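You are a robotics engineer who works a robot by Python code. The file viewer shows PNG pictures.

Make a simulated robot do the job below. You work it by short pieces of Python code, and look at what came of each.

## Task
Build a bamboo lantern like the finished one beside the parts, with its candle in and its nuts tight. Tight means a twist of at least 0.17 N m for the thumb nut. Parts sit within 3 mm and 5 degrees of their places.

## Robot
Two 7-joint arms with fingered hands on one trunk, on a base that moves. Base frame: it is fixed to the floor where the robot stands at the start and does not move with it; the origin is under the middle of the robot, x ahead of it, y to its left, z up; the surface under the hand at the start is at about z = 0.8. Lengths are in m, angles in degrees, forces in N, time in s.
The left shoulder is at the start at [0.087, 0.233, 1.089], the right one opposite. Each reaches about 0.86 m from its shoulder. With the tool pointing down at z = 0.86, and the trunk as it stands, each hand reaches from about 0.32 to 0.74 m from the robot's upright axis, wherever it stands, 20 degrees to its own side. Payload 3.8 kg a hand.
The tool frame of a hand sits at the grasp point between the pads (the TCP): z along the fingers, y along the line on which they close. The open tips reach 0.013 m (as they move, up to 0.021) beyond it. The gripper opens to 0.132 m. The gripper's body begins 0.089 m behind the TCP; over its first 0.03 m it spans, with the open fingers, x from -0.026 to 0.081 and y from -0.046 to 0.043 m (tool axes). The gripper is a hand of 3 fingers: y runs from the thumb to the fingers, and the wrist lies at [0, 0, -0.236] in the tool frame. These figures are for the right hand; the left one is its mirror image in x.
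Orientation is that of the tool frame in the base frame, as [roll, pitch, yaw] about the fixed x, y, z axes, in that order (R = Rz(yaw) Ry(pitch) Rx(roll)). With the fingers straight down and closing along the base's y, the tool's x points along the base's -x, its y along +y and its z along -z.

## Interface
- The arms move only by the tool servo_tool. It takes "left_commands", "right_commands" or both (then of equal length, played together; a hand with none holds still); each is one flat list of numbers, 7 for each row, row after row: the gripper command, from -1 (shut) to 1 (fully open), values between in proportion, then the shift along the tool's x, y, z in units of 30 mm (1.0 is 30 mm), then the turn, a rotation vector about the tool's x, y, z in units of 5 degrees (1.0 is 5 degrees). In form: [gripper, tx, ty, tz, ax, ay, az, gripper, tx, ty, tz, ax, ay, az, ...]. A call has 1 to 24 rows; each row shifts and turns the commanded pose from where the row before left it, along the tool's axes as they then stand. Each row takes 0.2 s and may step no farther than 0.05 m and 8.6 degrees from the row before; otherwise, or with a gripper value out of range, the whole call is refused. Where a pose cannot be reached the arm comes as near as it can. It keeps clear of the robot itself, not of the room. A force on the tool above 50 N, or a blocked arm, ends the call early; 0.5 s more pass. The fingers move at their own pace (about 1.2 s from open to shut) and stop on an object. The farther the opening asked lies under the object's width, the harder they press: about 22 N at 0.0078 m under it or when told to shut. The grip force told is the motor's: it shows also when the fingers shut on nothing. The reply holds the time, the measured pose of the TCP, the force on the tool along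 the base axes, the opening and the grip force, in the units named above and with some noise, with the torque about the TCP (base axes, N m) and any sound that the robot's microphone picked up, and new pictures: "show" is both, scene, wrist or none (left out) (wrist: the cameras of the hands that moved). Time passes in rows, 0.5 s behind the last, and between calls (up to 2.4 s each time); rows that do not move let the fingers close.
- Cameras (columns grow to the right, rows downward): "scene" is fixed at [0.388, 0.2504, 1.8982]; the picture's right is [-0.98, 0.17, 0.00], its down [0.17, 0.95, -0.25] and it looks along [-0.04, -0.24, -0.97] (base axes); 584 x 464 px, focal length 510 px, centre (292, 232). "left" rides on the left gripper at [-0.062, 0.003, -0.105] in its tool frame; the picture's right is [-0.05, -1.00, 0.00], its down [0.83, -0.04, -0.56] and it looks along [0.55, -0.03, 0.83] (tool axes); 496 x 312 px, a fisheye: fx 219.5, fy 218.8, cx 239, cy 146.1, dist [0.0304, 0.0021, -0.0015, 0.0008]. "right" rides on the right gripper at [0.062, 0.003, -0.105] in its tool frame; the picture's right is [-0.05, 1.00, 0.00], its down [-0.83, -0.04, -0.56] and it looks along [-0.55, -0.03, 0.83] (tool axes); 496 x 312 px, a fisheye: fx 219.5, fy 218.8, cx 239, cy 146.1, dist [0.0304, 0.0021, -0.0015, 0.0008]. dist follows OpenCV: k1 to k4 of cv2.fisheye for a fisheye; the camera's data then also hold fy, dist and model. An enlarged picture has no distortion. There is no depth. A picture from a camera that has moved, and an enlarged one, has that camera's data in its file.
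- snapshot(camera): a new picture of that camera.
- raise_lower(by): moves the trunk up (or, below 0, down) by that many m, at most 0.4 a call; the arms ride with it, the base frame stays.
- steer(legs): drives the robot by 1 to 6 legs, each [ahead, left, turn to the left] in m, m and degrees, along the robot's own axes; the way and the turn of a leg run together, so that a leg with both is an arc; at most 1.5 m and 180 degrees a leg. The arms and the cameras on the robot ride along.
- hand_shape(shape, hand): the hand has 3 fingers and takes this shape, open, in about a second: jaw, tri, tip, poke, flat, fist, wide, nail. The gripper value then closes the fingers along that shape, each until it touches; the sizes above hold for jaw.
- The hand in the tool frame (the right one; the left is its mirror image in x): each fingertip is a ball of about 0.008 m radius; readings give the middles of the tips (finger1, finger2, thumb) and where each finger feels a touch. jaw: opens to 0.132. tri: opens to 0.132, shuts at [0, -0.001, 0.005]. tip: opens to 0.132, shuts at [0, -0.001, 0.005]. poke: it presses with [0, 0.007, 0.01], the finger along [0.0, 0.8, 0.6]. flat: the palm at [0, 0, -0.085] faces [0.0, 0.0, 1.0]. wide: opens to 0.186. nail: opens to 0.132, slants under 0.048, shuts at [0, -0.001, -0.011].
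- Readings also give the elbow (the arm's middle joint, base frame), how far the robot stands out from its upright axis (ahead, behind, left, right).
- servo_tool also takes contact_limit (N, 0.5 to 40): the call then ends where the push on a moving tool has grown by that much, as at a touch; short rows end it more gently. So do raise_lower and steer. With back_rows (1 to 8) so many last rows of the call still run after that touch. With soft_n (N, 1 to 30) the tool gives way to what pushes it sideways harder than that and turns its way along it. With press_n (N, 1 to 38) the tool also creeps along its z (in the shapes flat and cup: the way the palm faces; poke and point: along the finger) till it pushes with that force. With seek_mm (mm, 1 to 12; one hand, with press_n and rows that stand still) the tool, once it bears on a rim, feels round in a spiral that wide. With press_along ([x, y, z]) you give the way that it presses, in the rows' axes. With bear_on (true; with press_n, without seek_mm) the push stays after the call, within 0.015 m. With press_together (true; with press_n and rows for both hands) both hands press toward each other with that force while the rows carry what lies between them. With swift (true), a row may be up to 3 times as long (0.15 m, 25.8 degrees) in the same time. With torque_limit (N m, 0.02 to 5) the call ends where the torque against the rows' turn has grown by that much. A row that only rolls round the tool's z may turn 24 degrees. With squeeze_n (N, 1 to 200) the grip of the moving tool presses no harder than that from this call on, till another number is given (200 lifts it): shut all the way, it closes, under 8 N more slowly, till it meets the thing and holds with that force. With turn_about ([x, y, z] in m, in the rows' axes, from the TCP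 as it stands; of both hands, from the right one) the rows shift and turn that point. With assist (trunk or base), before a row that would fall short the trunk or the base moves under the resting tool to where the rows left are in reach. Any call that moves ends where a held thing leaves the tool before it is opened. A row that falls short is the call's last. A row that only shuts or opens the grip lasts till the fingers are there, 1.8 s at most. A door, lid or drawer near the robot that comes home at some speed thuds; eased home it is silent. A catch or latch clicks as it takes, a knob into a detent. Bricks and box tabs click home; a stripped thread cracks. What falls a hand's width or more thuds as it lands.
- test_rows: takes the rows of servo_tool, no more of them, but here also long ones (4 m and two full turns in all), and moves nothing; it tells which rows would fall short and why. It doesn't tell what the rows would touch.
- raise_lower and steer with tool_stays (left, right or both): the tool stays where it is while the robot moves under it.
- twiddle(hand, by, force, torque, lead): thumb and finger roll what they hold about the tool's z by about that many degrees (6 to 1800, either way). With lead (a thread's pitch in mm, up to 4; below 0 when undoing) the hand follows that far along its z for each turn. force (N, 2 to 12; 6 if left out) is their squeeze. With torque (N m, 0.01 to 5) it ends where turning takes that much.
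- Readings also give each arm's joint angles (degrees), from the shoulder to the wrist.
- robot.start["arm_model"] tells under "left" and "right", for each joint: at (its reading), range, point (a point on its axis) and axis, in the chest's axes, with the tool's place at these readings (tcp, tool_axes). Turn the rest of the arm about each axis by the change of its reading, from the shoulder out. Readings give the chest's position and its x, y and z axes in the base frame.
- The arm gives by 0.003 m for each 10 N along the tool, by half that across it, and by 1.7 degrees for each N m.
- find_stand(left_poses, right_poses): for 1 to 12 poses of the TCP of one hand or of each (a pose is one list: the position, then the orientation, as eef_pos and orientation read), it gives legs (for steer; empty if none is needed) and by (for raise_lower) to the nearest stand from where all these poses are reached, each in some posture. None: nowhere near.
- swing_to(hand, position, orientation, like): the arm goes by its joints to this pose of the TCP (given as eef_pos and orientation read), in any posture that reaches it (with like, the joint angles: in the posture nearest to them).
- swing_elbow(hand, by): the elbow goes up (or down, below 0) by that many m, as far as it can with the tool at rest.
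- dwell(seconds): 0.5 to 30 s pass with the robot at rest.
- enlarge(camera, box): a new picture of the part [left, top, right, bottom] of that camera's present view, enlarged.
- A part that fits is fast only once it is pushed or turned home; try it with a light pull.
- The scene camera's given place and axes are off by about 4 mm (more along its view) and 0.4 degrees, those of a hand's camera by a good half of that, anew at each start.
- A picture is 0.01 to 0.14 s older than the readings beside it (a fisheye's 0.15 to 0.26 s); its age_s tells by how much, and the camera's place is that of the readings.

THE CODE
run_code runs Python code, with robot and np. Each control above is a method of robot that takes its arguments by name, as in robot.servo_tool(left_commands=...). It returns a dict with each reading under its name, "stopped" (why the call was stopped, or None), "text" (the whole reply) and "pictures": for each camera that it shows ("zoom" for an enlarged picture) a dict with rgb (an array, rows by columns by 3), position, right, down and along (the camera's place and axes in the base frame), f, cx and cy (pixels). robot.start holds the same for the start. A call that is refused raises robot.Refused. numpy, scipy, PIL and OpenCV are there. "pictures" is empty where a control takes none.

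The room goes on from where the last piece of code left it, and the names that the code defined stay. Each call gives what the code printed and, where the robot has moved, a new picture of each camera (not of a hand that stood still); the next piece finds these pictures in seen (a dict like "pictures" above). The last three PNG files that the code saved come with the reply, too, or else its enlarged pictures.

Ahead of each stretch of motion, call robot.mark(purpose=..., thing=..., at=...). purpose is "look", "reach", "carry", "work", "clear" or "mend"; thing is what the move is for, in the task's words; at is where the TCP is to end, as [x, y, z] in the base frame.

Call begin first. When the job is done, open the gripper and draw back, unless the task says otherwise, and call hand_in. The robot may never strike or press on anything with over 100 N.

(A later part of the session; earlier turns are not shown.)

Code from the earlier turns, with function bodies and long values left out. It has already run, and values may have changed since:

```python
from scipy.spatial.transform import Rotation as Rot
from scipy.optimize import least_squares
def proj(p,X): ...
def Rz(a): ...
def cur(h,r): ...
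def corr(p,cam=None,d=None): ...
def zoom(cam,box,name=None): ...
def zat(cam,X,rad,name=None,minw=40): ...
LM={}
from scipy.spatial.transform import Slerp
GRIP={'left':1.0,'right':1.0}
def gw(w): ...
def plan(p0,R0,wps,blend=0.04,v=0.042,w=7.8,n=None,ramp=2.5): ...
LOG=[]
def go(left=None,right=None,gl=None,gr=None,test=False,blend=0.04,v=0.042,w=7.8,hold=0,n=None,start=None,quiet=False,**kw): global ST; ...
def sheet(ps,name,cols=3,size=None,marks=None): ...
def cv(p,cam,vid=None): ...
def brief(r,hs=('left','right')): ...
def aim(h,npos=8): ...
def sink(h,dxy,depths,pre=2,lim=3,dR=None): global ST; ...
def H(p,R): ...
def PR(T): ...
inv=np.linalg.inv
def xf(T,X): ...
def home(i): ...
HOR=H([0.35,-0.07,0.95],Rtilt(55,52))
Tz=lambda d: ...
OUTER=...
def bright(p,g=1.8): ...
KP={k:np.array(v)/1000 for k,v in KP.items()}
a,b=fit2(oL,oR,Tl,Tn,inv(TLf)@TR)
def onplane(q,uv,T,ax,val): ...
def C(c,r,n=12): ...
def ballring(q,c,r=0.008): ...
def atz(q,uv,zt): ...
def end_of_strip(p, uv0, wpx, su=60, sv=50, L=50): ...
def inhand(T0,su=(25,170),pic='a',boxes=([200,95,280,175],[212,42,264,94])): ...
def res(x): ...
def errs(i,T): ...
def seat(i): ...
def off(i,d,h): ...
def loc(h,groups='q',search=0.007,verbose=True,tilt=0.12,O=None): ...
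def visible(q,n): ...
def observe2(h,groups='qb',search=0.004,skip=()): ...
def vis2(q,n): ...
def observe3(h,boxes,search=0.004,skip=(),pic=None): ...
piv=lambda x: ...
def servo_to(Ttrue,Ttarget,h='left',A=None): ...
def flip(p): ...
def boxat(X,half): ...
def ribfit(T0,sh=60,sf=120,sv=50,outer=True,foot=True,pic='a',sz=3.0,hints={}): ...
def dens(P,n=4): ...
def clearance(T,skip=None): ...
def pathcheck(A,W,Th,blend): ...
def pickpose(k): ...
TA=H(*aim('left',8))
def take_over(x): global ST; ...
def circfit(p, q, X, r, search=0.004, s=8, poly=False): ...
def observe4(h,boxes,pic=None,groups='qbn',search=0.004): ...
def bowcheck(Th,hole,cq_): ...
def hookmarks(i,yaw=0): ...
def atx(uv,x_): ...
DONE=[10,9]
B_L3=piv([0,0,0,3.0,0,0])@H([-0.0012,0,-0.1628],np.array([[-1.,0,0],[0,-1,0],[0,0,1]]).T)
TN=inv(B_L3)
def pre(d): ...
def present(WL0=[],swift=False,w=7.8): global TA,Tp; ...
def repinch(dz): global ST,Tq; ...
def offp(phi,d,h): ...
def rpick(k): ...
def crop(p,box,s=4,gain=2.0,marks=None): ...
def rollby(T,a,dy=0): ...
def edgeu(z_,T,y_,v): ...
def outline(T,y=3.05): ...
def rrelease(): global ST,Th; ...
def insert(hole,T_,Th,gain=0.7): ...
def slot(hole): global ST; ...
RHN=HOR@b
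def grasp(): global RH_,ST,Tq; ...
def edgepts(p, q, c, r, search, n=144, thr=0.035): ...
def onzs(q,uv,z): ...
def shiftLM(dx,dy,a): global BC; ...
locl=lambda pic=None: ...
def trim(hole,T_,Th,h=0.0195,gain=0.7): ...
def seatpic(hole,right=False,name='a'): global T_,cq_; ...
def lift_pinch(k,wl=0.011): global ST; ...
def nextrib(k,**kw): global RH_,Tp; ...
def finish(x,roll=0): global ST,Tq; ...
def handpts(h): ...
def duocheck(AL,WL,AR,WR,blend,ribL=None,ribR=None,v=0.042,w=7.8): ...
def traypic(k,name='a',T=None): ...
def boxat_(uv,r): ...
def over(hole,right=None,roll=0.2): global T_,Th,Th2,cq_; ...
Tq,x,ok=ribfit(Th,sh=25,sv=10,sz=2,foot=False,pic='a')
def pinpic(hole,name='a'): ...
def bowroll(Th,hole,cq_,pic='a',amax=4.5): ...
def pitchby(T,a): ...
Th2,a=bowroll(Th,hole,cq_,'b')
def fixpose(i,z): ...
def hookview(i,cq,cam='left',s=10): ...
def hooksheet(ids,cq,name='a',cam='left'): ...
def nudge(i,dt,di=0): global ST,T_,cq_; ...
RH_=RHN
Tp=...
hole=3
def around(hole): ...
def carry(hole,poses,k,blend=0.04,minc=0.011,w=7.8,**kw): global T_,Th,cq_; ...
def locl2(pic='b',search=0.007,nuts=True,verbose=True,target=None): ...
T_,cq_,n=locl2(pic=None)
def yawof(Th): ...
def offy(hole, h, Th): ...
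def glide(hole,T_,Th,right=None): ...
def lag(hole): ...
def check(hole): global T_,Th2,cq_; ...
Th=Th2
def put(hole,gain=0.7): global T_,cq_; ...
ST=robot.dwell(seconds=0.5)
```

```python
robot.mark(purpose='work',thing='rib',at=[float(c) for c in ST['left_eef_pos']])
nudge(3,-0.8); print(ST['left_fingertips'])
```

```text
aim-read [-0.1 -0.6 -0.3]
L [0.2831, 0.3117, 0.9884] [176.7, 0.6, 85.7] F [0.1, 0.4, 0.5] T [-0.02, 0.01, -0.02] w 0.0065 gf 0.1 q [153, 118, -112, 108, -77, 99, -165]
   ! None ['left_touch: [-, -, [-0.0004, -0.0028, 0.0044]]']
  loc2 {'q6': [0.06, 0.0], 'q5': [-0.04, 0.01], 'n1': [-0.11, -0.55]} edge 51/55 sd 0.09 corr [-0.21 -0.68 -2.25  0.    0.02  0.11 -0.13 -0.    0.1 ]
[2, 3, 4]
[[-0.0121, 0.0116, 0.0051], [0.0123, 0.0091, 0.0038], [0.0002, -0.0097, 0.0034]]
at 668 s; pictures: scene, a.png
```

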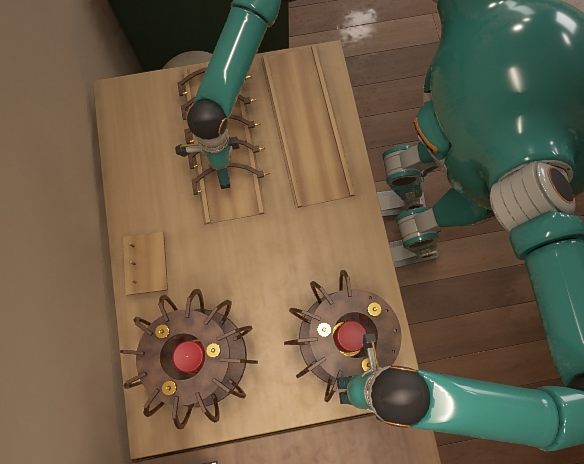

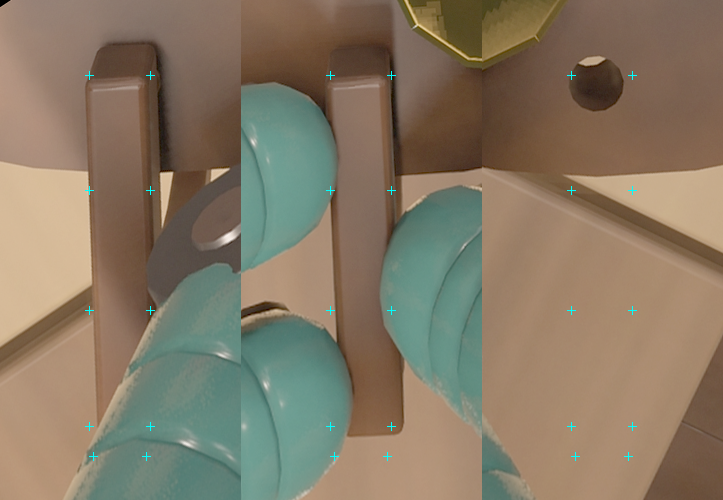

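```python
DONE.append(3)
def back(hole):
    # unwinding waypoints for the left, from over this hole to the hand-over
    AL=aim('left',4); E=pre(0.02); tot=-34-(-4.1+30*hole-360); n=int(np.ceil(tot/85)); W=[]
    for j in range(1,n):
        s=j/n; Rj=Rz(tot*s)@AL[1]; Rend=Rz(tot*(s-1))@E[:3,:3]
        W.append((AL[0]+(E[:3,3]-AL[0])*s+[0,0,0.012],Slerp([0,1],Rot.from_matrix([Rj,Rend]))(max(0,(s-0.35)/0.65)).as_matrix()))
    return W,tot
def nextrib(k,hole):
    global RH_,Tp
    RH_=RHN
    if not lift_pinch(k): print('PINCH?'); return False
    hooksheet([(hole-1)%12,hole,(hole+1)%12],lift_pinch.cq,'b')
    WL0,tot=back(hole); w=13 if tot>135 else 7.8
    AL=aim('left',4); AR=aim('right',4); WR=[(AR[0]+[0,0,0.035],AR[1]),PR(HOR)]; WL=WL0+[PR(pre(0.02))]
    c=duocheck(AL,WL,AR,WR,0.025,ribR=b,w=w)
    hl=handpts('left'); zmin=min((xf(H(p_,R_),hl[:,:3])[:,2]-hl[:,3]).min() for p_,R_,_ in plan(*AL,WL,0.025,0.042,w)); print('  lowest point of left hand %.3f'%zmin)
    if c<0.004 or zmin<1.005 or not go(left=WL,right=WR,start={'left':AL,'right':AR},blend=0.025,hold=2,w=w,test=True): return False
    x,ok=present(WL0=WL0,swift=w>8,w=w); Tp,x,ok=ribfit(Tp,sh=14,sf=20,sv=12,pic='a',sz=5); return ok
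print(nextrib(1,3))
```

```text
L [0.2829, 0.3106, 1.0371] [176.7, 0.6, 85.7] F [0.1, -0.6, -0.2] T [0.0, -0.02, -0.01] w 0.024 gf 0.0 q [155, 115, -106, 103, -74, 106, -165]
R [0.47, -0.2015, 0.8046] [-179.9, -0.1, -0.2] F [0.2, 0.2, -0.6] T [-0.03, 0.0, 0.05] w 0.0048 gf 9.4 q [120, 35, -96, 68, -75, 74, -35]
   ! None ['right_touch: [[0.011, 0.003, -0.0125], [-0.0095, 0.0039, -0.0106], [0.0007, -0.0041, -0.0123]]']
[[0.0113, 0.0089, -0.0106], [-0.0123, 0.0098, -0.0113], [0.0002, -0.0126, -0.0128]]
[2, 3, 4]
  duo {'hands': [430, 417, 395, 370, 353, 335, 323, 294, 267, 246, 223, 202, 185, 172, 161, 144, 120, 100, 72, 52, 44], 'rib': [498, 490, 474, 451, 427, 398, 371, 347, 309, 272, 236, 203, 174, 148, 125, 104, 85, 60, 35, 23, 19]}
  lowest point of left hand 1.007
23 rows: ['every row is in reach']
L [0.3498, -0.0092, 1.0364] [139.4, 1.6, -33.9] F [-0.33, -0.22, 0.05] T [0.02, 0.04, -0.03] w 0.0242 gf 0.0 q [144, 73, -115, 86, -20, 85, 86]
R [0.3503, -0.069, 0.9489] [-179.7, -52.1, 54.9] F [-0.43, -0.25, -0.26] T [0.02, 0.02, -0.02] w 0.0045 gf 9.2 q [124, 53, -89, 126, -133, 44, -20]
   ! None ['right_touch: [[0.0112, 0.0032, -0.0117], [-0.0097, 0.0044, -0.0109], [0.001, -0.0044, -0.0117]]']
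   err left [ 1.5  0.8 -0.9] [ 0.07 -0.14  0.03] rows 23
   err right [ 0.3  1.  -1.1] [0.19 0.09 0.14] rows 23
   hibL [247.  94.] w 59/55 sc 33;   hoL [237. 408.] w 53/50 sc 42;   fibL [258. 260.] w 36/34 sc 44;
   -> d [ 0.14 -0.32 -0.29 -0.82  0.45 -2.01] foot tip [[-1.5 -2.1 -0.4]]
   hibL [254.  94.] w 60/55 sc 33;   hoL [243. 408.] w 53/50 sc 42;   fibL [242. 268.] w 36/34 sc 44;
   -> d [ 0.25  0.05 -0.64  0.03 -0.03  0.08] foot tip [[-0.1  0.1 -0.6]]
True
at 676 s; pictures: scene, right, left, b.png, a.png
```

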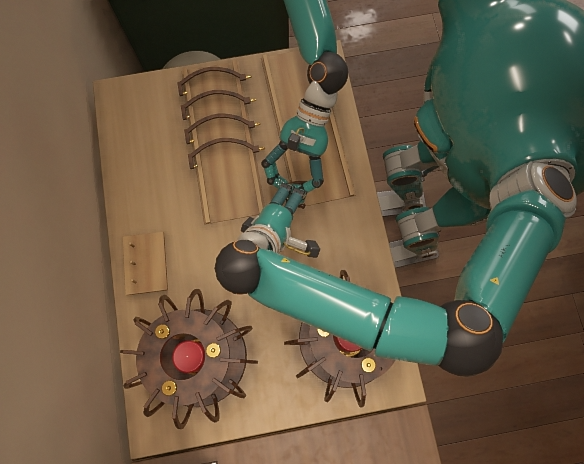

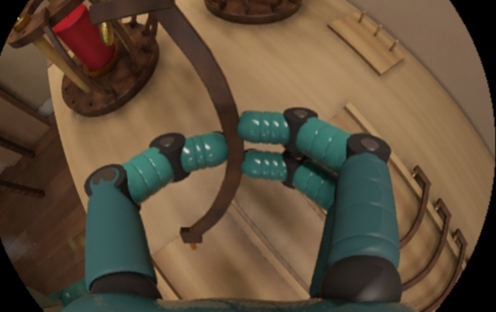

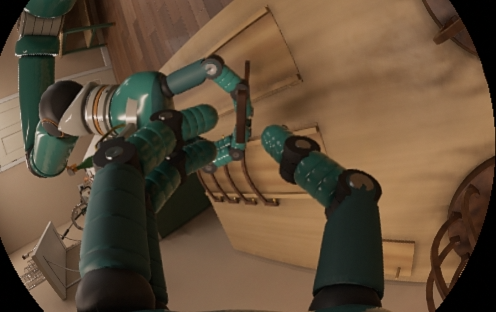

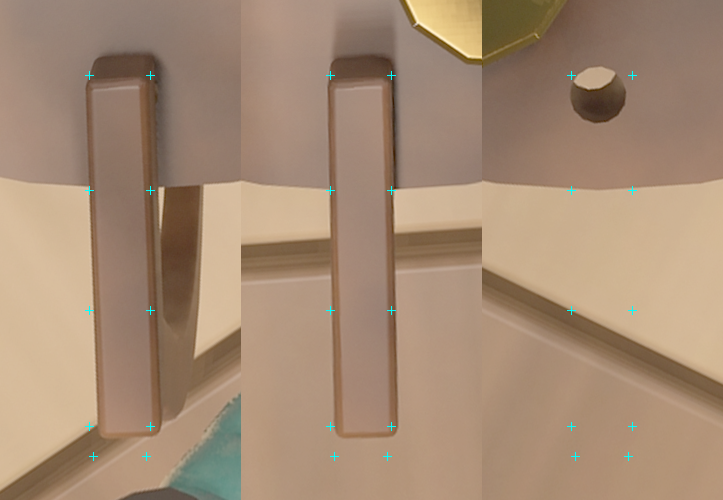

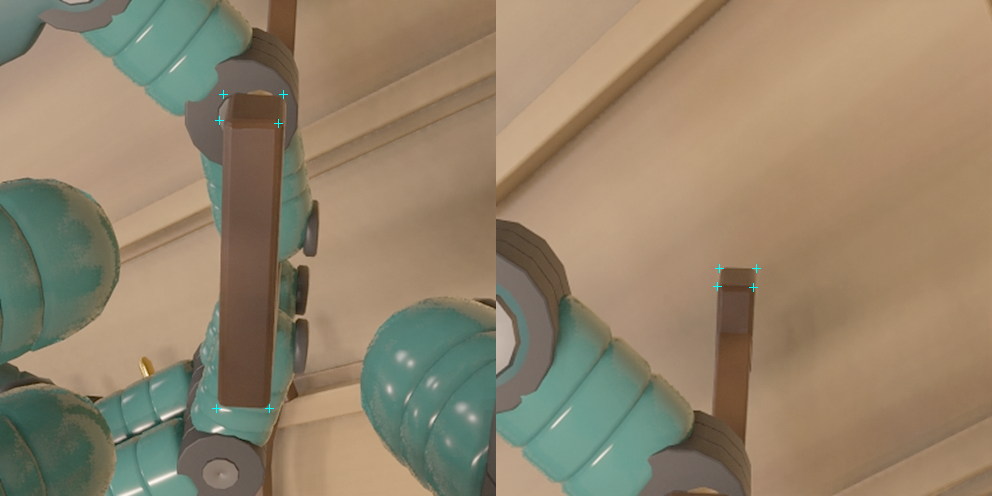

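```python
def grasp(dx=0.5):
    global ST,RH_,Tq
    RH_=TA@Tp; G=RH_@B_L3@Tz(0.0013)@H([dx/1000,0,0],np.eye(3))
    robot.mark(purpose='reach',thing='rib',at=[float(c) for c in G[:3,3]])
    go(left=[PR(G@Tz(-0.011)),PR(G)],start={'left':PR(TA)},v=0.007,blend=0.004,hold=2,quiet=True)
    Tq,x,ok=ribfit(TN,sh=35,pic=None); grasp.p=ribfit.pics[0]; grasp.m=ribfit.marks[0]; grasp.x=x
    if not ok or np.abs(x[:3]).max()>4: print('CHECK'); sheet(ribfit.pics,'a',marks=ribfit.marks); return False
    e=np.array(x[:3])+[-dx,0,1.0]; e=np.where(np.abs(e)<0.7,0,e); d=TN[:3,:3]@(e*[0.7,0.7,0.6])
    ST=robot.servo_tool(left_commands=[gw(0.018),d[0]/30,d[1]/30,d[2]/30,0,0,0]+[gw(0.011),0,0,0,0,0,0]+[-1,0,0,0,0,0,0]*2,squeeze_n=10); GRIP['left']=-1; LOG.append(ST['text']); brief(ST,['left'])
    Tq,x,ok=ribfit(TN,sh=30,pic=None,sz=2); sheet([grasp.p]+ribfit.pics,'a',marks=[grasp.m]+ribfit.marks)
    return ok and ST['left_finger_force']>7 and -3.2<x[2]<0.8
ok=grasp(1.0); print(ok, ST['left_fingertips'])
```

```text
hibL [275.  76.] w 65/64 sc 34;   hoL [249. 426.] w 61/57 sc 42;   fibL [251. 260.] w 39/37 sc 43;
   -> d [ 0.18  1.62 -0.79  0.13  0.16  0.2 ] foot tip [[-0.7 -1.2 -0.9]]
L [0.3403, -0.0212, 1.0212] [140.3, 3.2, -32.5] F [-0.01, -0.04, -0.13] T [-0.02, -0.03, 0.02] w 0.0021 gf 9.7 q [144, 73, -116, 90, -21, 81, 89]
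   ! None ['left_touch: [[-0.0122, 0.0042, 0.0047], [0.0107, 0.0029, 0.0047], [0.0, -0.0029, 0.0038]]', 'right_touch: [[0.0112, 0.0032, -0.0118], [-0.0099, 0.0044, -0.0114], [0.0014, -0.0046, -0.0115]]']
   hibL [240.  80.] w 62/64 sc 32;   hoL [222. 428.] w 59/57 sc 36;   fibL [242. 260.] w 40/37 sc 44;
   -> d [-0.33 -1.41 -0.81 -0.45  0.26 -0.55] foot tip [[-0.5  0.1 -0.8]]
True [[-0.0121, 0.0098, 0.005], [0.0123, 0.0091, 0.0062], [0.0006, -0.0091, 0.0041]]
at 679 s; pictures: scene, left, a.png
```

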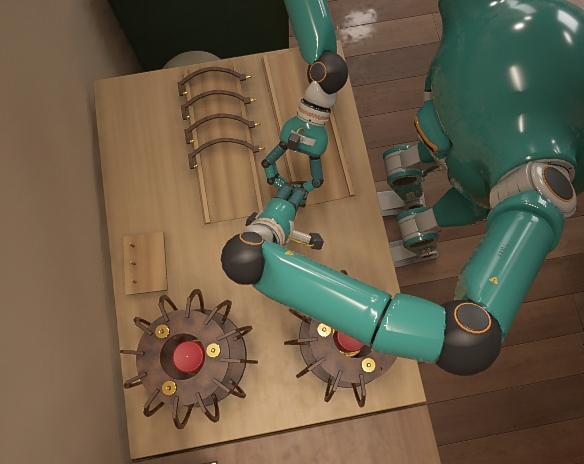

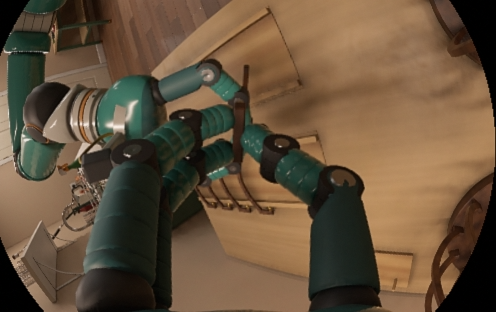

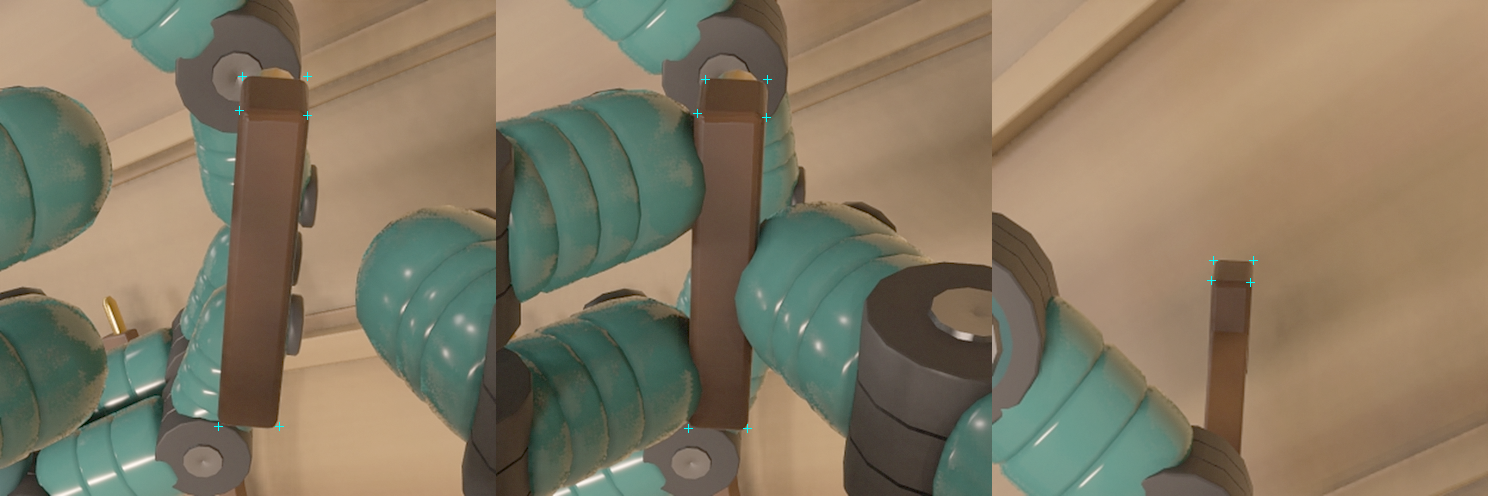

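```python
hole=4
if rrelease(): print(carry(4,around(4),2,w=12,swift=True))
```

```text
L [0.3403, -0.021, 1.0212] [140.3, 3.2, -32.5] F [-0.2, 0.4, 0.6] T [0.0, -0.01, 0.01] w 0.0022 gf 10.5 q [144, 73, -116, 90, -21, 81, 89]
   ! None ['left_touch: [[-0.012, 0.0034, 0.0038], [0.0106, 0.0041, 0.0047], [0.0006, -0.0036, 0.0033]]']
   hibL [238.  82.] w 70/64 sc 38;   hoL [224. 430.] w 59/57 sc 40;   fibL [267. 244.] w 41/37 sc 43;
   -> d [-0.31 -1.39 -1.19 -1.93  1.33 -1.53] foot tip [[-3.7 -4.2 -1.6]]
  clear mm {'ring': 25, 'base': 22, 'core': 32, 'model': 147, 'table': 12, 'ribs': 27}
24 rows: ['every row is in reach']
L [0.221, 0.3335, 1.0108] [175.0, -1.2, 114.5] F [0.27, -0.09, -0.13] T [0.0, 0.01, 0.0] w 0.0021 gf 9.8 q [127, 128, -82, 116, -74, 102, -139]
R [0.4694, -0.2627, 0.8058] [179.9, 0.2, 0.0] F [-0.32, 0.08, 0.08] T [0.02, 0.0, 0.0] w 0.0247 gf 0.1 q [121, 44, -100, 74, -74, 72, -38]
   ! None ['left_touch: [[-0.0124, 0.0039, 0.0046], [0.0109, 0.0021, 0.0053], [0.0003, -0.0023, 0.0049]]']
   err left [ 0.1 -0.8  0.9] [-0.03 -0.12  0.07] rows 24
   err right [-0.6  0.9  0.6] [-0.1   0.2   0.01] rows 24
   hibL [237.  78.] w 67/64 sc 33;   hoL [228. 428.] w 53/57 sc 34;   fibL [259. 236.] w 42/37 sc 44;
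   -> d [ 0.08 -1.24 -1.36 -1.41  1.61 -2.3 ] foot tip [[-5.  -2.8 -1.6]]
True
  loc2 {'q6': [-0.02, 0.01], 'q7': [0.04, 0.01], 'q5': [-0.0, -0.02]} edge 101/101 sd 0.06 corr [-0.43 -0.3  -1.45 -0.    0.01 -0.02 -0.15  0.    0.13]
  foot tip - hole (inward,tang,down) [-34.42  -0.22 -10.18]  hook tip - hole [-35.9    1.07 -15.03]
True
at 687 s; pictures: scene, right, left, a.png
```

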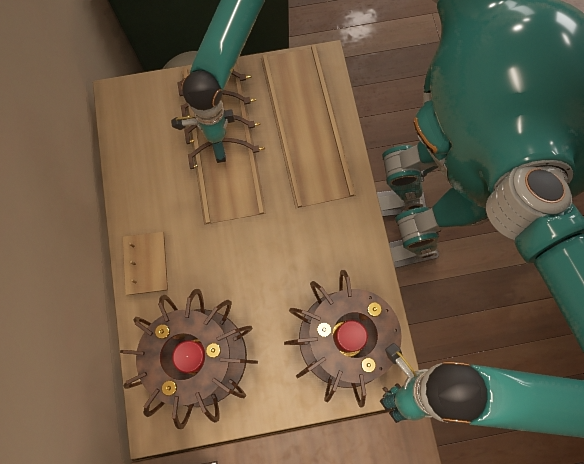

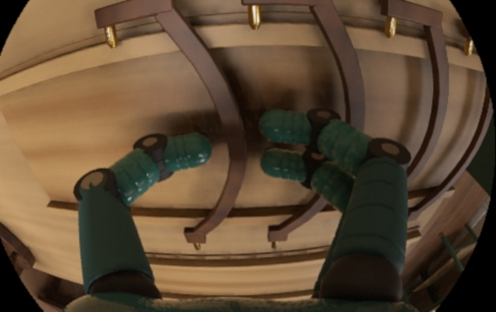

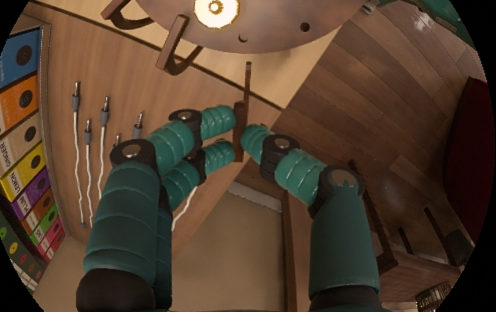

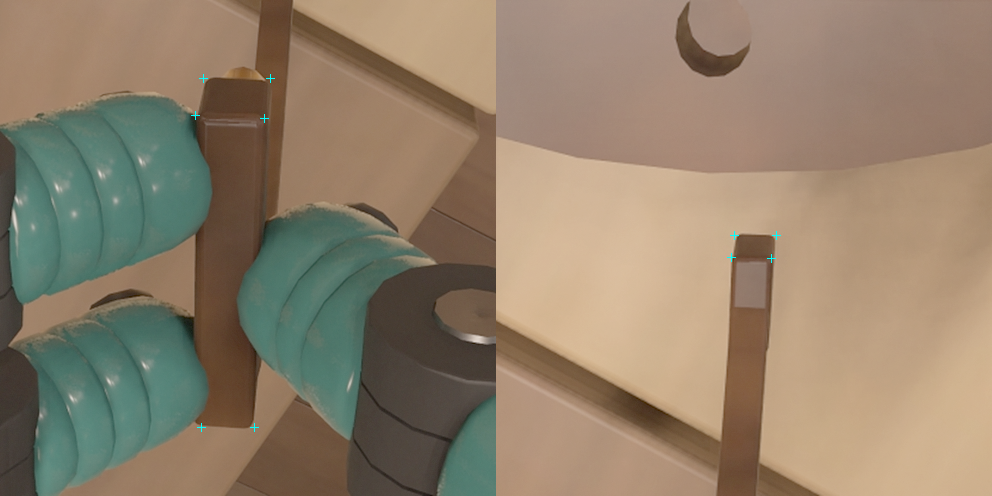

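```python
def offy(hole,h,Th,frac=0.35):
    a_=KP['fp']-KP['hp']; a_=a_/np.linalg.norm(a_)
    def T(psi): return off(hole,0,h)@H(KP['hp'],np.eye(3))@H([0,0,0],Rot.from_rotvec(a_*psi).as_matrix())@H(-KP['hp'],np.eye(3))
    psi=least_squares(lambda p:[(T(p[0])@inv(Th))[:3,0]@home(hole)[:3,1]],[0.0]).x[0]
    return T(psi*frac)
Th=rollby(Th,0.1); glide(hole,T_,Th); check(hole)
```

```text
L [0.2383, 0.3019, 1.0038] [175.9, -1.8, 114.0] F [-0.02, -0.28, 0.15] T [-0.02, 0.0, 0.04] w 0.0021 gf 9.8 q [126, 123, -81, 118, -73, 100, -132]
   ! None ['left_touch: [[-0.012, 0.004, 0.0036], [0.0115, 0.0023, 0.005], [-0.0004, -0.0028, 0.0046]]']
   err left [ 0.2 -0.3 -0.5] [-0.08  0.18 -0.17] rows 8
  loc2 {'q7': [0.02, 0.03], 'q6': [0.0, -0.0], 'q5': [-0.02, -0.01], 'n1': [-0.13, -0.41]} edge 74/77 sd 0.07 corr [ 0.72  0.65 -0.71 -0.    0.02  0.09 -0.01  0.02  0.15]
  foot tip - hole (inward,tang,down) [-0.98 -0.13 -4.5 ]  hook tip - hole [-0.51 -0.47 -9.19]
  bow edge 249 220 side -3.05 grad -2.371 lens 232 288 pred 267 roll 1.08 True
  foot tip - hole (inward,tang,down) [-1.01 -3.35 -4.53]  hook tip - hole [-0.52 -0.74 -9.19]
  lag deg [ 0.18  0.02 -0.18] -> foot (inward,tang) [ 0.1 -0.6]
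at 688 s; pictures: scene, left, a.png, b.png
```

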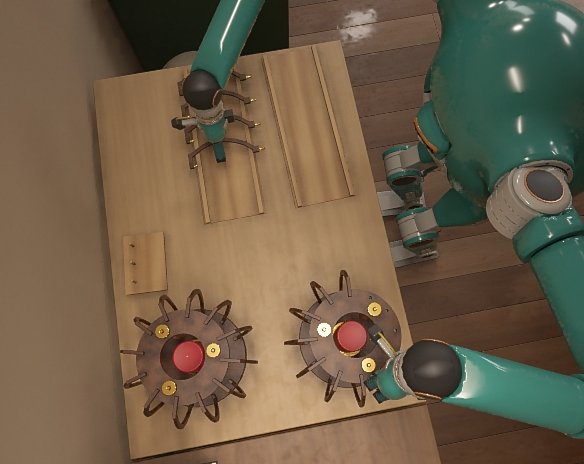

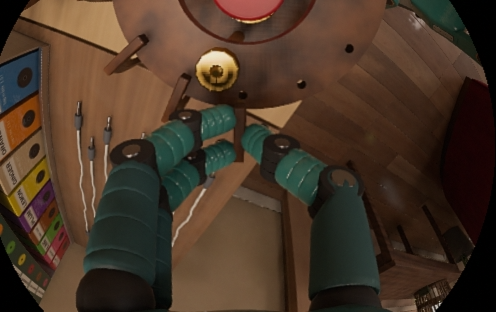

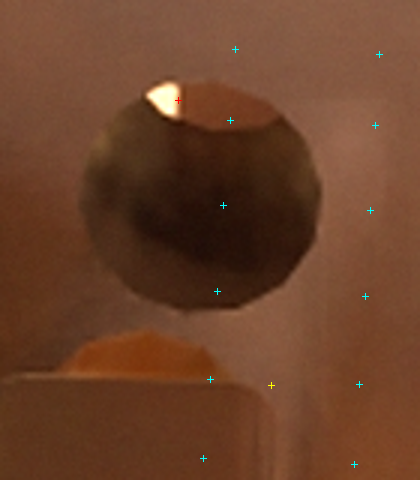

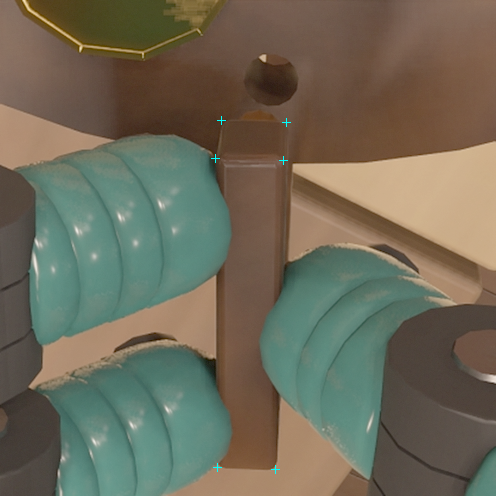

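```python
def trim(hole,gain=0.7,gr=0.9,h=0.0185):
    A=H(*aim('left',8)); B=servo_to(T_,offy(hole,h,Th)@inv(Th),A=A)[1]
    rv=Rot.from_matrix(B[:3,:3]@A[:3,:3].T).as_rotvec(); la=Rot.from_matrix(A[:3,:3]@cur('left',ST)[1].T).as_rotvec()
    B=H(A[:3,3]+gain*(B[:3,3]-A[:3,3]),Rot.from_rotvec(gr*rv-0.7*la).as_matrix()@A[:3,:3])
    go(left=[PR(B)],start={'left':PR(A)},n=3,hold=2,quiet=True); brief(ST,['left'])
Th=Th2; trim(hole); check(hole)
```

```text
L [0.238, 0.3018, 1.0037] [176.5, -1.7, 114.5] F [0.06, 0.26, -0.3] T [-0.01, 0.02, 0.0] w 0.0021 gf 10.1 q [126, 123, -82, 117, -73, 101, -132]
   ! None ['left_touch: [[-0.0121, 0.0042, 0.0038], [0.0107, 0.0031, 0.0047], [0.0007, -0.0036, 0.0048]]']
  loc2 {'q7': [0.02, 0.02], 'q6': [0.01, 0.0], 'q5': [-0.02, -0.01], 'n1': [-0.13, -0.38]} edge 73/76 sd 0.09 corr [ 0.07 -0.1  -0.6   0.    0.02  0.14 -0.02  0.02  0.14]
  foot tip - hole (inward,tang,down) [-0.42 -0.69 -4.21]  hook tip - hole [-0.46 -0.36 -8.94]
  bow edge 248 224 side -3.05 grad -5.013 lens 223 281 pred 249 roll 0.05 True
  foot tip - hole (inward,tang,down) [-0.42 -0.84 -4.21]  hook tip - hole [-0.46 -0.38 -8.94]
  lag deg [-0.17  0.08  0.21] -> foot (inward,tang) [0.3 0.5]
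at 689 s; pictures: scene, a.png, b.png
```

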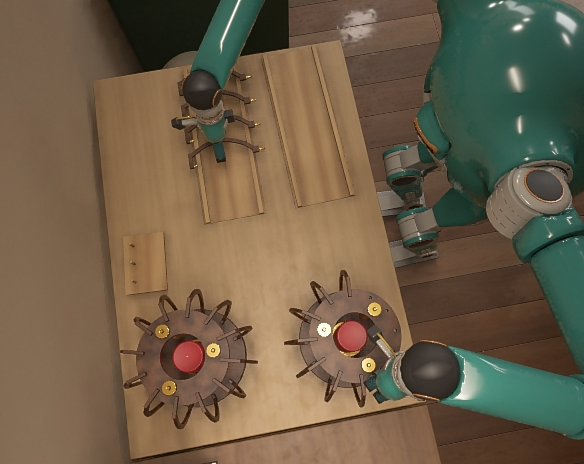

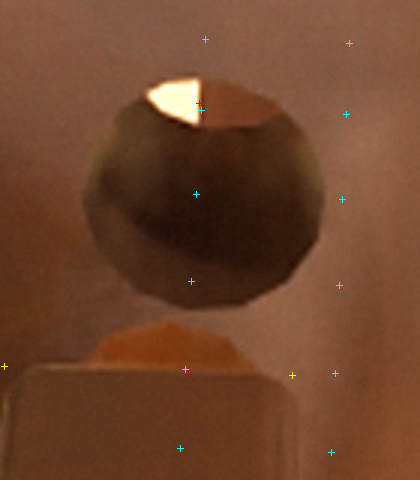

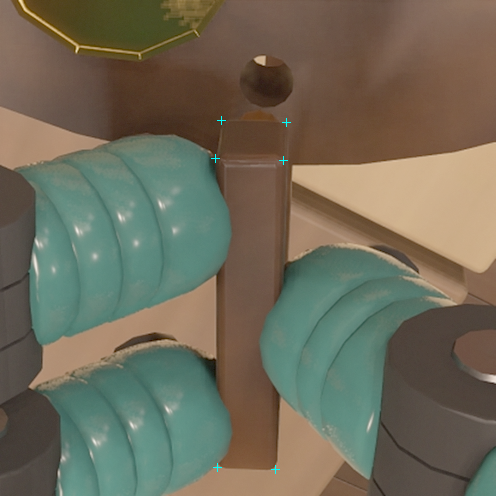

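```python
Th=Th2
def slot(hole):
    global ST
    robot.mark(purpose='clear',thing='rib',at=[float(c) for c in ST['left_eef_pos']])
    ST=robot.servo_tool(left_commands=[gw(0.0078),0,0,0,0,0,0]*4); LOG.append(ST['text']); GRIP['left']=gw(0.0078); brief(ST,['left']); print(ST['left_fingertips'])
    seatpic(hole); hooksheet([(hole-1)%12,hole,(hole+1)%12],cq_,'b')
put(hole,gain=0.5)
```

```text
nail gap 15.2 to seat 19.3
  aim [0.238  0.3018 1.0033]
L [0.238, 0.3009, 0.9994] [176.5, -1.7, 114.5] F [0.5, 0.4, 1.5] T [0.03, 0.04, 0.02] w 0.0019 gf 9.9 q [125, 123, -82, 118, -73, 100, -132]
   ! stopped in row 4 (left hand): the force on the tool changed by as much as was asked; the commanded pose now lies on the row's line, as far along as the tool got ['left_touch: [[-0.0113, 0.0035, 0.0046], [0.0111, 0.0028, 0.0047], [0.0001, -0.002, 0.0053]]', "stopped in row 4 (left hand): the force on the tool changed by as much as was asked; the commanded pose now lies on the row's line, as far along as the tool got"]
   [[-0.0118, 0.0094, 0.0051], [0.0121, 0.0078, 0.0054], [0.0008, -0.0105, 0.0037]]
  loc2 {'q7': [0.02, 0.01], 'q6': [-0.01, 0.0], 'n1': [-0.13, -0.42]} edge 62/62 sd 0.06 corr [-0.1  -0.3  -1.78 -0.01  0.01  0.14 -0.1   0.06  0.1 ]
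  foot tip - hole (inward,tang,down) [ 0.19 -0.68  0.72]  hook tip - hole [ 0.52 -0.12 -3.98]
at 691 s; pictures: scene, left, a.png
```

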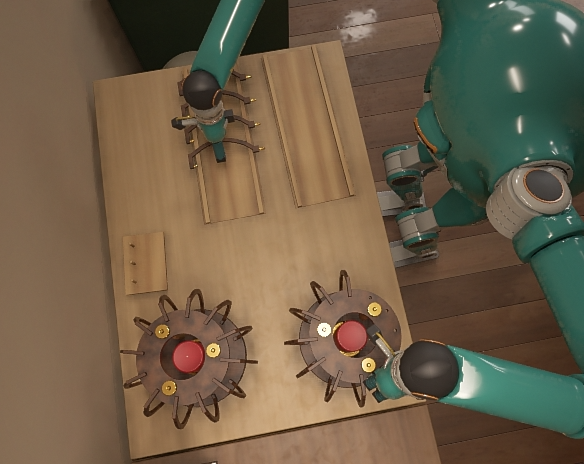

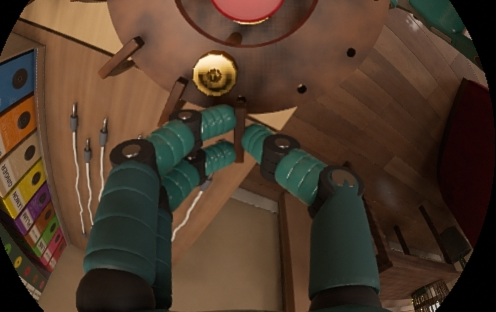

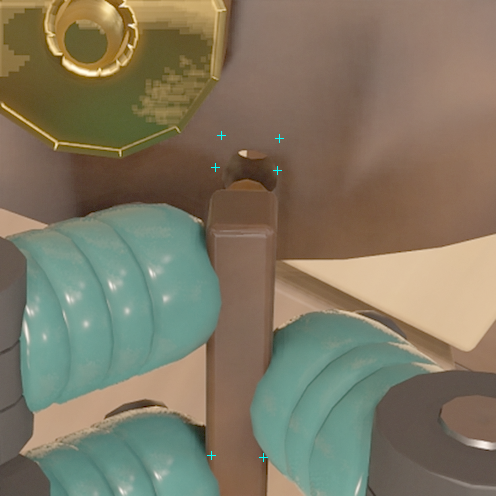

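```python
check(hole)
Tw=T_@Th2; Mw=xf(Tw,np.array([[a_,y_,b_] for y_ in (-3.05,3.05) for a_,b_ in list(OUTER)])/1000)
zs=zat('scene',xf(Tw,[[-0.02,0,-0.05]])[0],0.035,minw=30); zr=zat('right',LM['b4']+[0,0,0.02],0.04,minw=30)
sheet([bright(zs,1.6),bright(zs,1.6),bright(zr,2)],'c',marks=[None,proj(corr(zs),Mw),proj(cv(zr,'right'),[LM['b4']])])
```

```text
loc2 {'q7': [0.02, 0.01], 'q6': [-0.01, 0.0], 'n1': [-0.13, -0.45]} edge 62/62 sd 0.06 corr [-0.11 -0.29 -1.79 -0.01  0.01  0.15 -0.1   0.06  0.11]
  foot tip - hole (inward,tang,down) [ 0.18 -0.67  0.73]  hook tip - hole [ 0.51 -0.11 -3.97]
  bow edge 237 225 side -3.05 grad -2.425 lens 218 273 pred 246 roll 0.56 True
  foot tip - hole (inward,tang,down) [ 0.15 -2.33  0.71]  hook tip - hole [ 0.51 -0.25 -3.97]
  lag deg [-0.17  0.08  0.2 ] -> foot (inward,tang) [0.3 0.5]
Traceback (most recent call last):
  File "code332", line 4, in <module>
    sheet([bright(zs,1.6),bright(zs,1.6),bright(zr,2)],'c',marks=[None,proj(corr(zs),Mw),proj(cv(zr,'right'),[LM['b4']])])
                                         ~~~~~~^^^^^^
  File "code213", line 2, in bright
    q=dict(p); q['rgb']=(255*(np.asarray(p['rgb'])/255.)**(1/g)).astype(np.uint8); return q
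TypeError: 'NoneType' object is not iterable
at 691 s; pictures: scene, a.png, b.png
```

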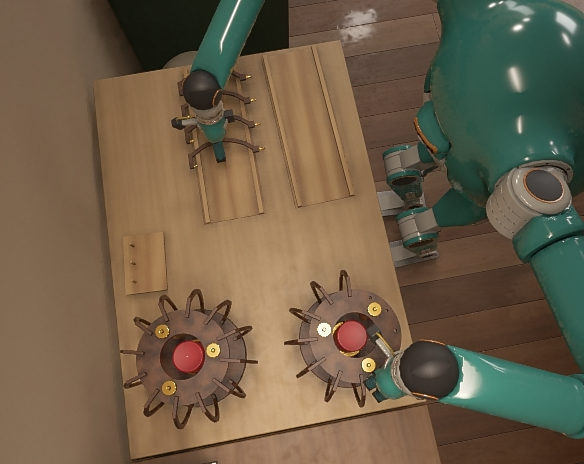

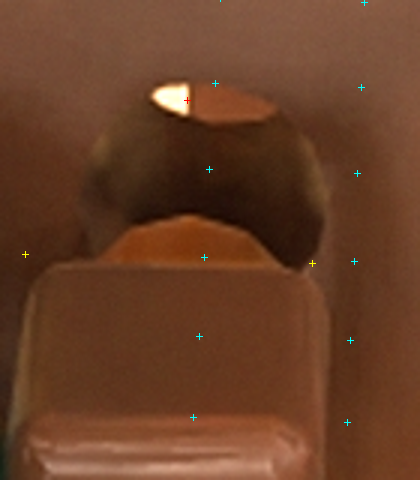

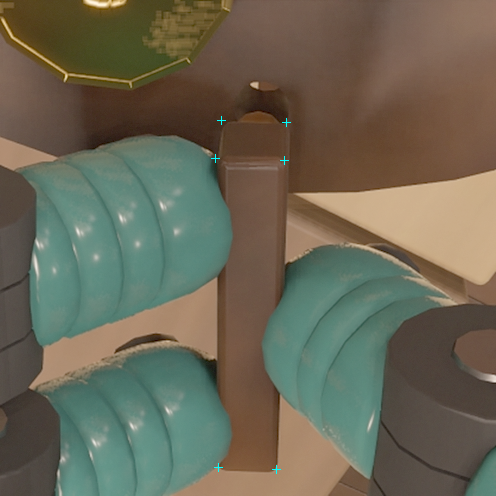

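```python
zs=zoom('scene',[350,355,410,415]); 
M2=np.vstack([Mw,[LM['b%d'%i] for i in (4,5,6)],[LM['q%d'%i] for i in (5,6,7)]])
sheet([bright(zs,1.6),bright(zs,1.6)],'c',marks=[None,proj(corr(zs),M2)])
```

```text
at 691 s; pictures: c.png
```

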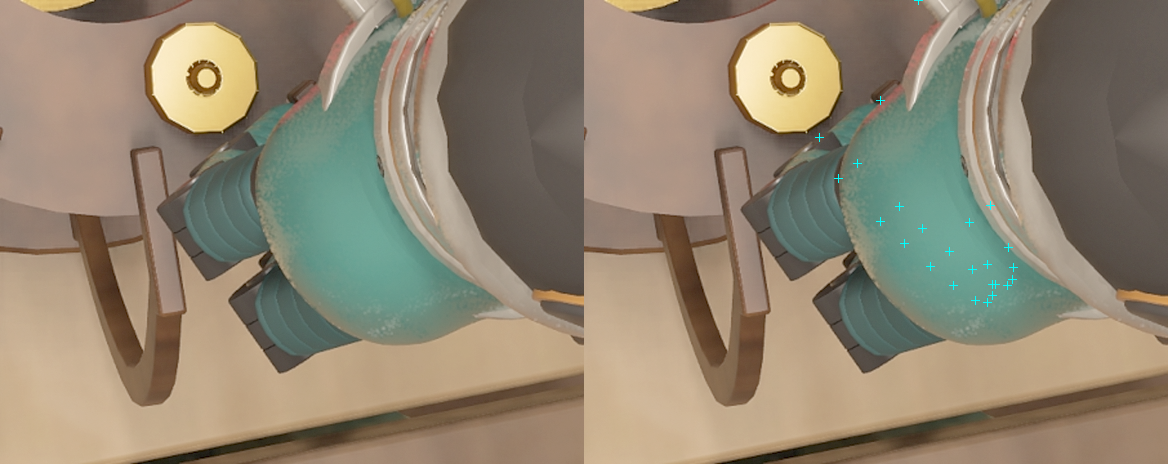

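```python
def retry(hole,h=0.0172):
    A=H(*aim('left',8)); B=servo_to(T_,offy(hole,h,Th)@inv(Th),A=A)[1]
    rv=Rot.from_matrix(B[:3,:3]@A[:3,:3].T).as_rotvec(); la=Rot.from_matrix(A[:3,:3]@cur('left',ST)[1].T).as_rotvec()
    B=H(np.r_[A[:2,3]+0.6*(B[:2,3]-A[:2,3]),B[2,3]],Rot.from_rotvec(rv-0.5*la).as_matrix()@A[:3,:3])
    robot.mark(purpose='mend',thing='rib',at=[float(c) for c in B[:3,3]])
    go(left=[(A[:3,3]+[0,0,0.002],A[:3,:3]),PR(B)],start={'left':PR(A)},n=4,blend=0.001,hold=2,quiet=True); brief(ST,['left'])
Th=Th2; retry(hole); check(hole)
```

```text
L [0.2381, 0.3024, 1.0022] [177.3, -1.4, 114.0] F [-0.24, 0.12, -0.1] T [0.0, 0.02, -0.02] w 0.0019 gf 10.1 q [125, 122, -81, 117, -72, 101, -133]
   ! None ['left_touch: [[-0.011, 0.0035, 0.0033], [0.0101, 0.0027, 0.0049], [-0.0001, -0.0024, 0.0054]]']
  loc2 {'q7': [-0.06, 0.0], 'q8': [0.07, 0.05], 'q6': [-0.01, 0.01], 'q5': [0.01, -0.03], 'n1': [-0.12, -0.41]} edge 66/72 sd 0.07 corr [ 0.44  0.2  -1.72 -0.02  0.03  0.06  0.   -0.11  0.23]
  foot tip - hole (inward,tang,down) [ 0.84  0.39 -2.12]  hook tip - hole [ 0.54  0.7  -6.88]
  bow edge 262 230 side -3.05 grad -3.998 lens 231 286 pred 264 roll 0.09 True
  foot tip - hole (inward,tang,down) [ 0.84  0.12 -2.13]  hook tip - hole [ 0.54  0.67 -6.88]
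  lag deg [-0.04 -0.09 -0.17] -> foot (inward,tang) [-0.3  0.1]
at 692 s; pictures: scene, a.png, b.png
```

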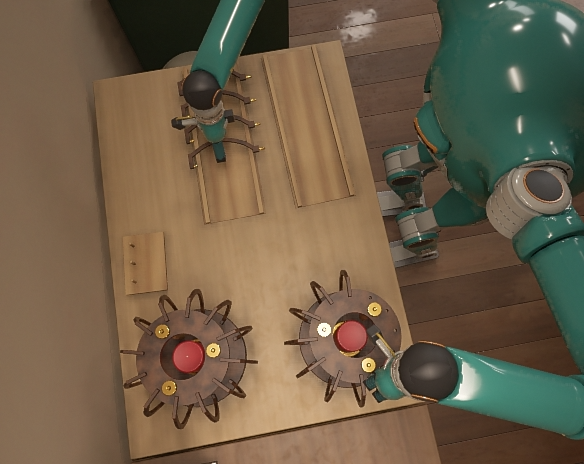

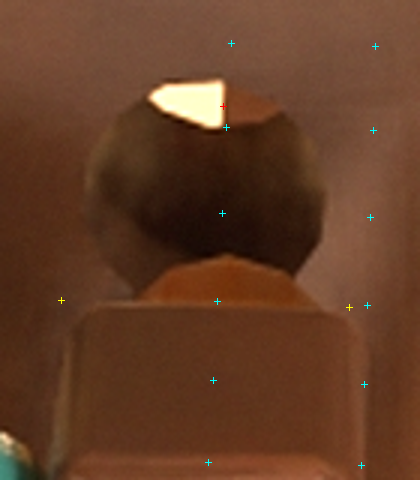

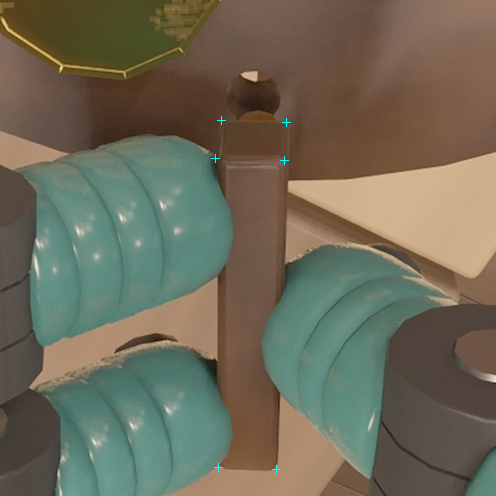

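```python
Th=Th2
robot.mark(purpose='carry',thing='rib',at=[float(c) for c in (seat(hole)@inv(Th))[:3,3]])
put(hole,gain=0.2)
```

```text
nail gap 13.1 to seat 17.2
  aim [0.2375 0.3016 1.0013]
L [0.2375, 0.3011, 0.9983] [177.3, -1.4, 114.0] F [-0.9, -0.3, 1.0] T [0.01, -0.04, 0.02] w 0.0019 gf 9.9 q [124, 123, -82, 117, -72, 100, -133]
   ! stopped in row 4 (left hand): the force on the tool changed by as much as was asked; the commanded pose now lies on the row's line, as far along as the tool got ['left_touch: [[-0.0118, 0.0045, 0.0054], [0.0107, 0.0036, 0.0044], [-0.0001, -0.0026, 0.004]]', "stopped in row 4 (left hand): the force on the tool changed by as much as was asked; the commanded pose now lies on the row's line, as far along as the tool got"]
   [[-0.0124, 0.0102, 0.0046], [0.0121, 0.0078, 0.0054], [0.0008, -0.0105, 0.0037]]
  loc2 {'q7': [0.03, 0.02], 'q6': [-0.01, -0.01], 'n1': [-0.17, -0.44]} edge 61/64 sd 0.08 corr [ 0.72 -0.38 -2.04 -0.01  0.01  0.14 -0.08  0.02  0.12]
  foot tip - hole (inward,tang,down) [ 0.24 -0.59  0.87]  hook tip - hole [ 0.01 -0.12 -3.87]
at 693 s; pictures: scene, a.png
```

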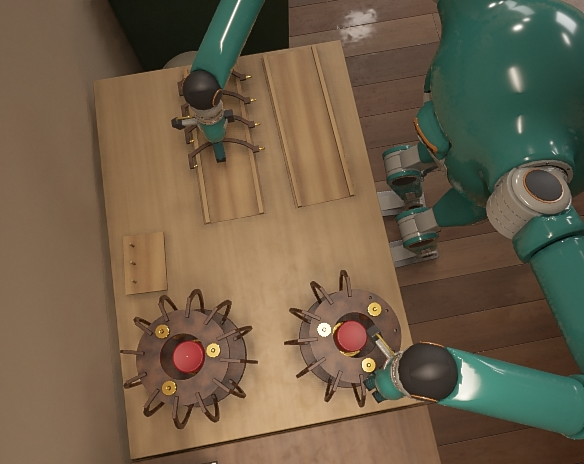

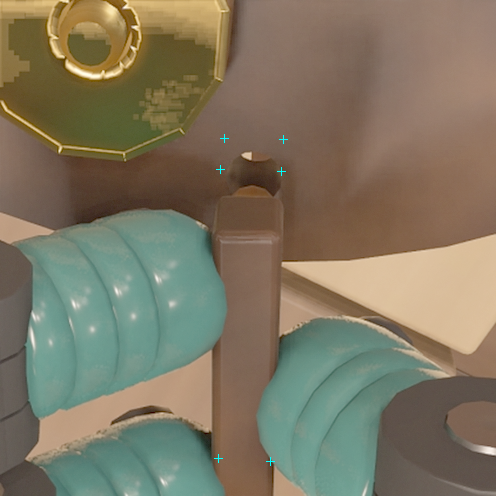

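```python
A=aim('left',4); Rb=home(hole)[:3,:3]
robot.mark(purpose='mend',thing='rib',at=[float(c) for c in A[0]+Rb@[-0.031,0,-0.008]])
go(left=[(A[0]+[0,0,0.007],A[1]),(A[0]+Rb@[-0.031,0,-0.008],A[1])],start={'left':A},v=0.011,blend=0.004,hold=2)
Thold=Th; Th,x,ok=ribfit(TN,sh=30,sz=2); print(ok,'foot shift in rib frame',(xf(inv(Thold)@Th,KP['fp'])-KP['fp'])*1000)
T_,cq_,n=locl(); errs(hole,T_@Th)
```

```text
L [0.2224, 0.3309, 1.0069] [177.3, -1.4, 114.0] F [0.07, 0.04, -0.31] T [-0.06, 0.0, 0.04] w 0.0018 gf 10.3 q [124, 126, -81, 114, -73, 102, -139]
   ! None ['left_touch: [[-0.0125, 0.004, 0.0054], [0.0117, 0.0025, 0.0051], [0.0004, -0.0039, 0.0048]]']
   err left [-1.7  1.2  0.2] [-0.07 -0.09 -0.16] rows 8
   hibL [233.  78.] w 65/64 sc 31;   hoL [233. 430.] w 53/57 sc 35;   fibL [239. 272.] w 39/37 sc 44;
   -> d [-0.16 -1.11 -1.12 -0.3  -0.42 -3.73] foot tip [[ 1.4  0.2 -1.1]]
True foot shift in rib frame [[-6.2484  2.3123  0.1105]]
  loc2 {'n1': [-0.08, -0.26], 'q6': [-0.02, 0.01], 'q7': [0.04, 0.02], 'q5': [-0.01, -0.02]} edge 99/100 sd 0.05 corr [ 1.2  -0.31  0.64 -0.01  0.02  0.04 -0.13  0.    0.15]
  foot tip - hole (inward,tang,down) [-38.08   2.61  -7.24]  hook tip - hole [-32.68   0.86 -11.39]
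at 695 s; pictures: scene, left, a.png
```

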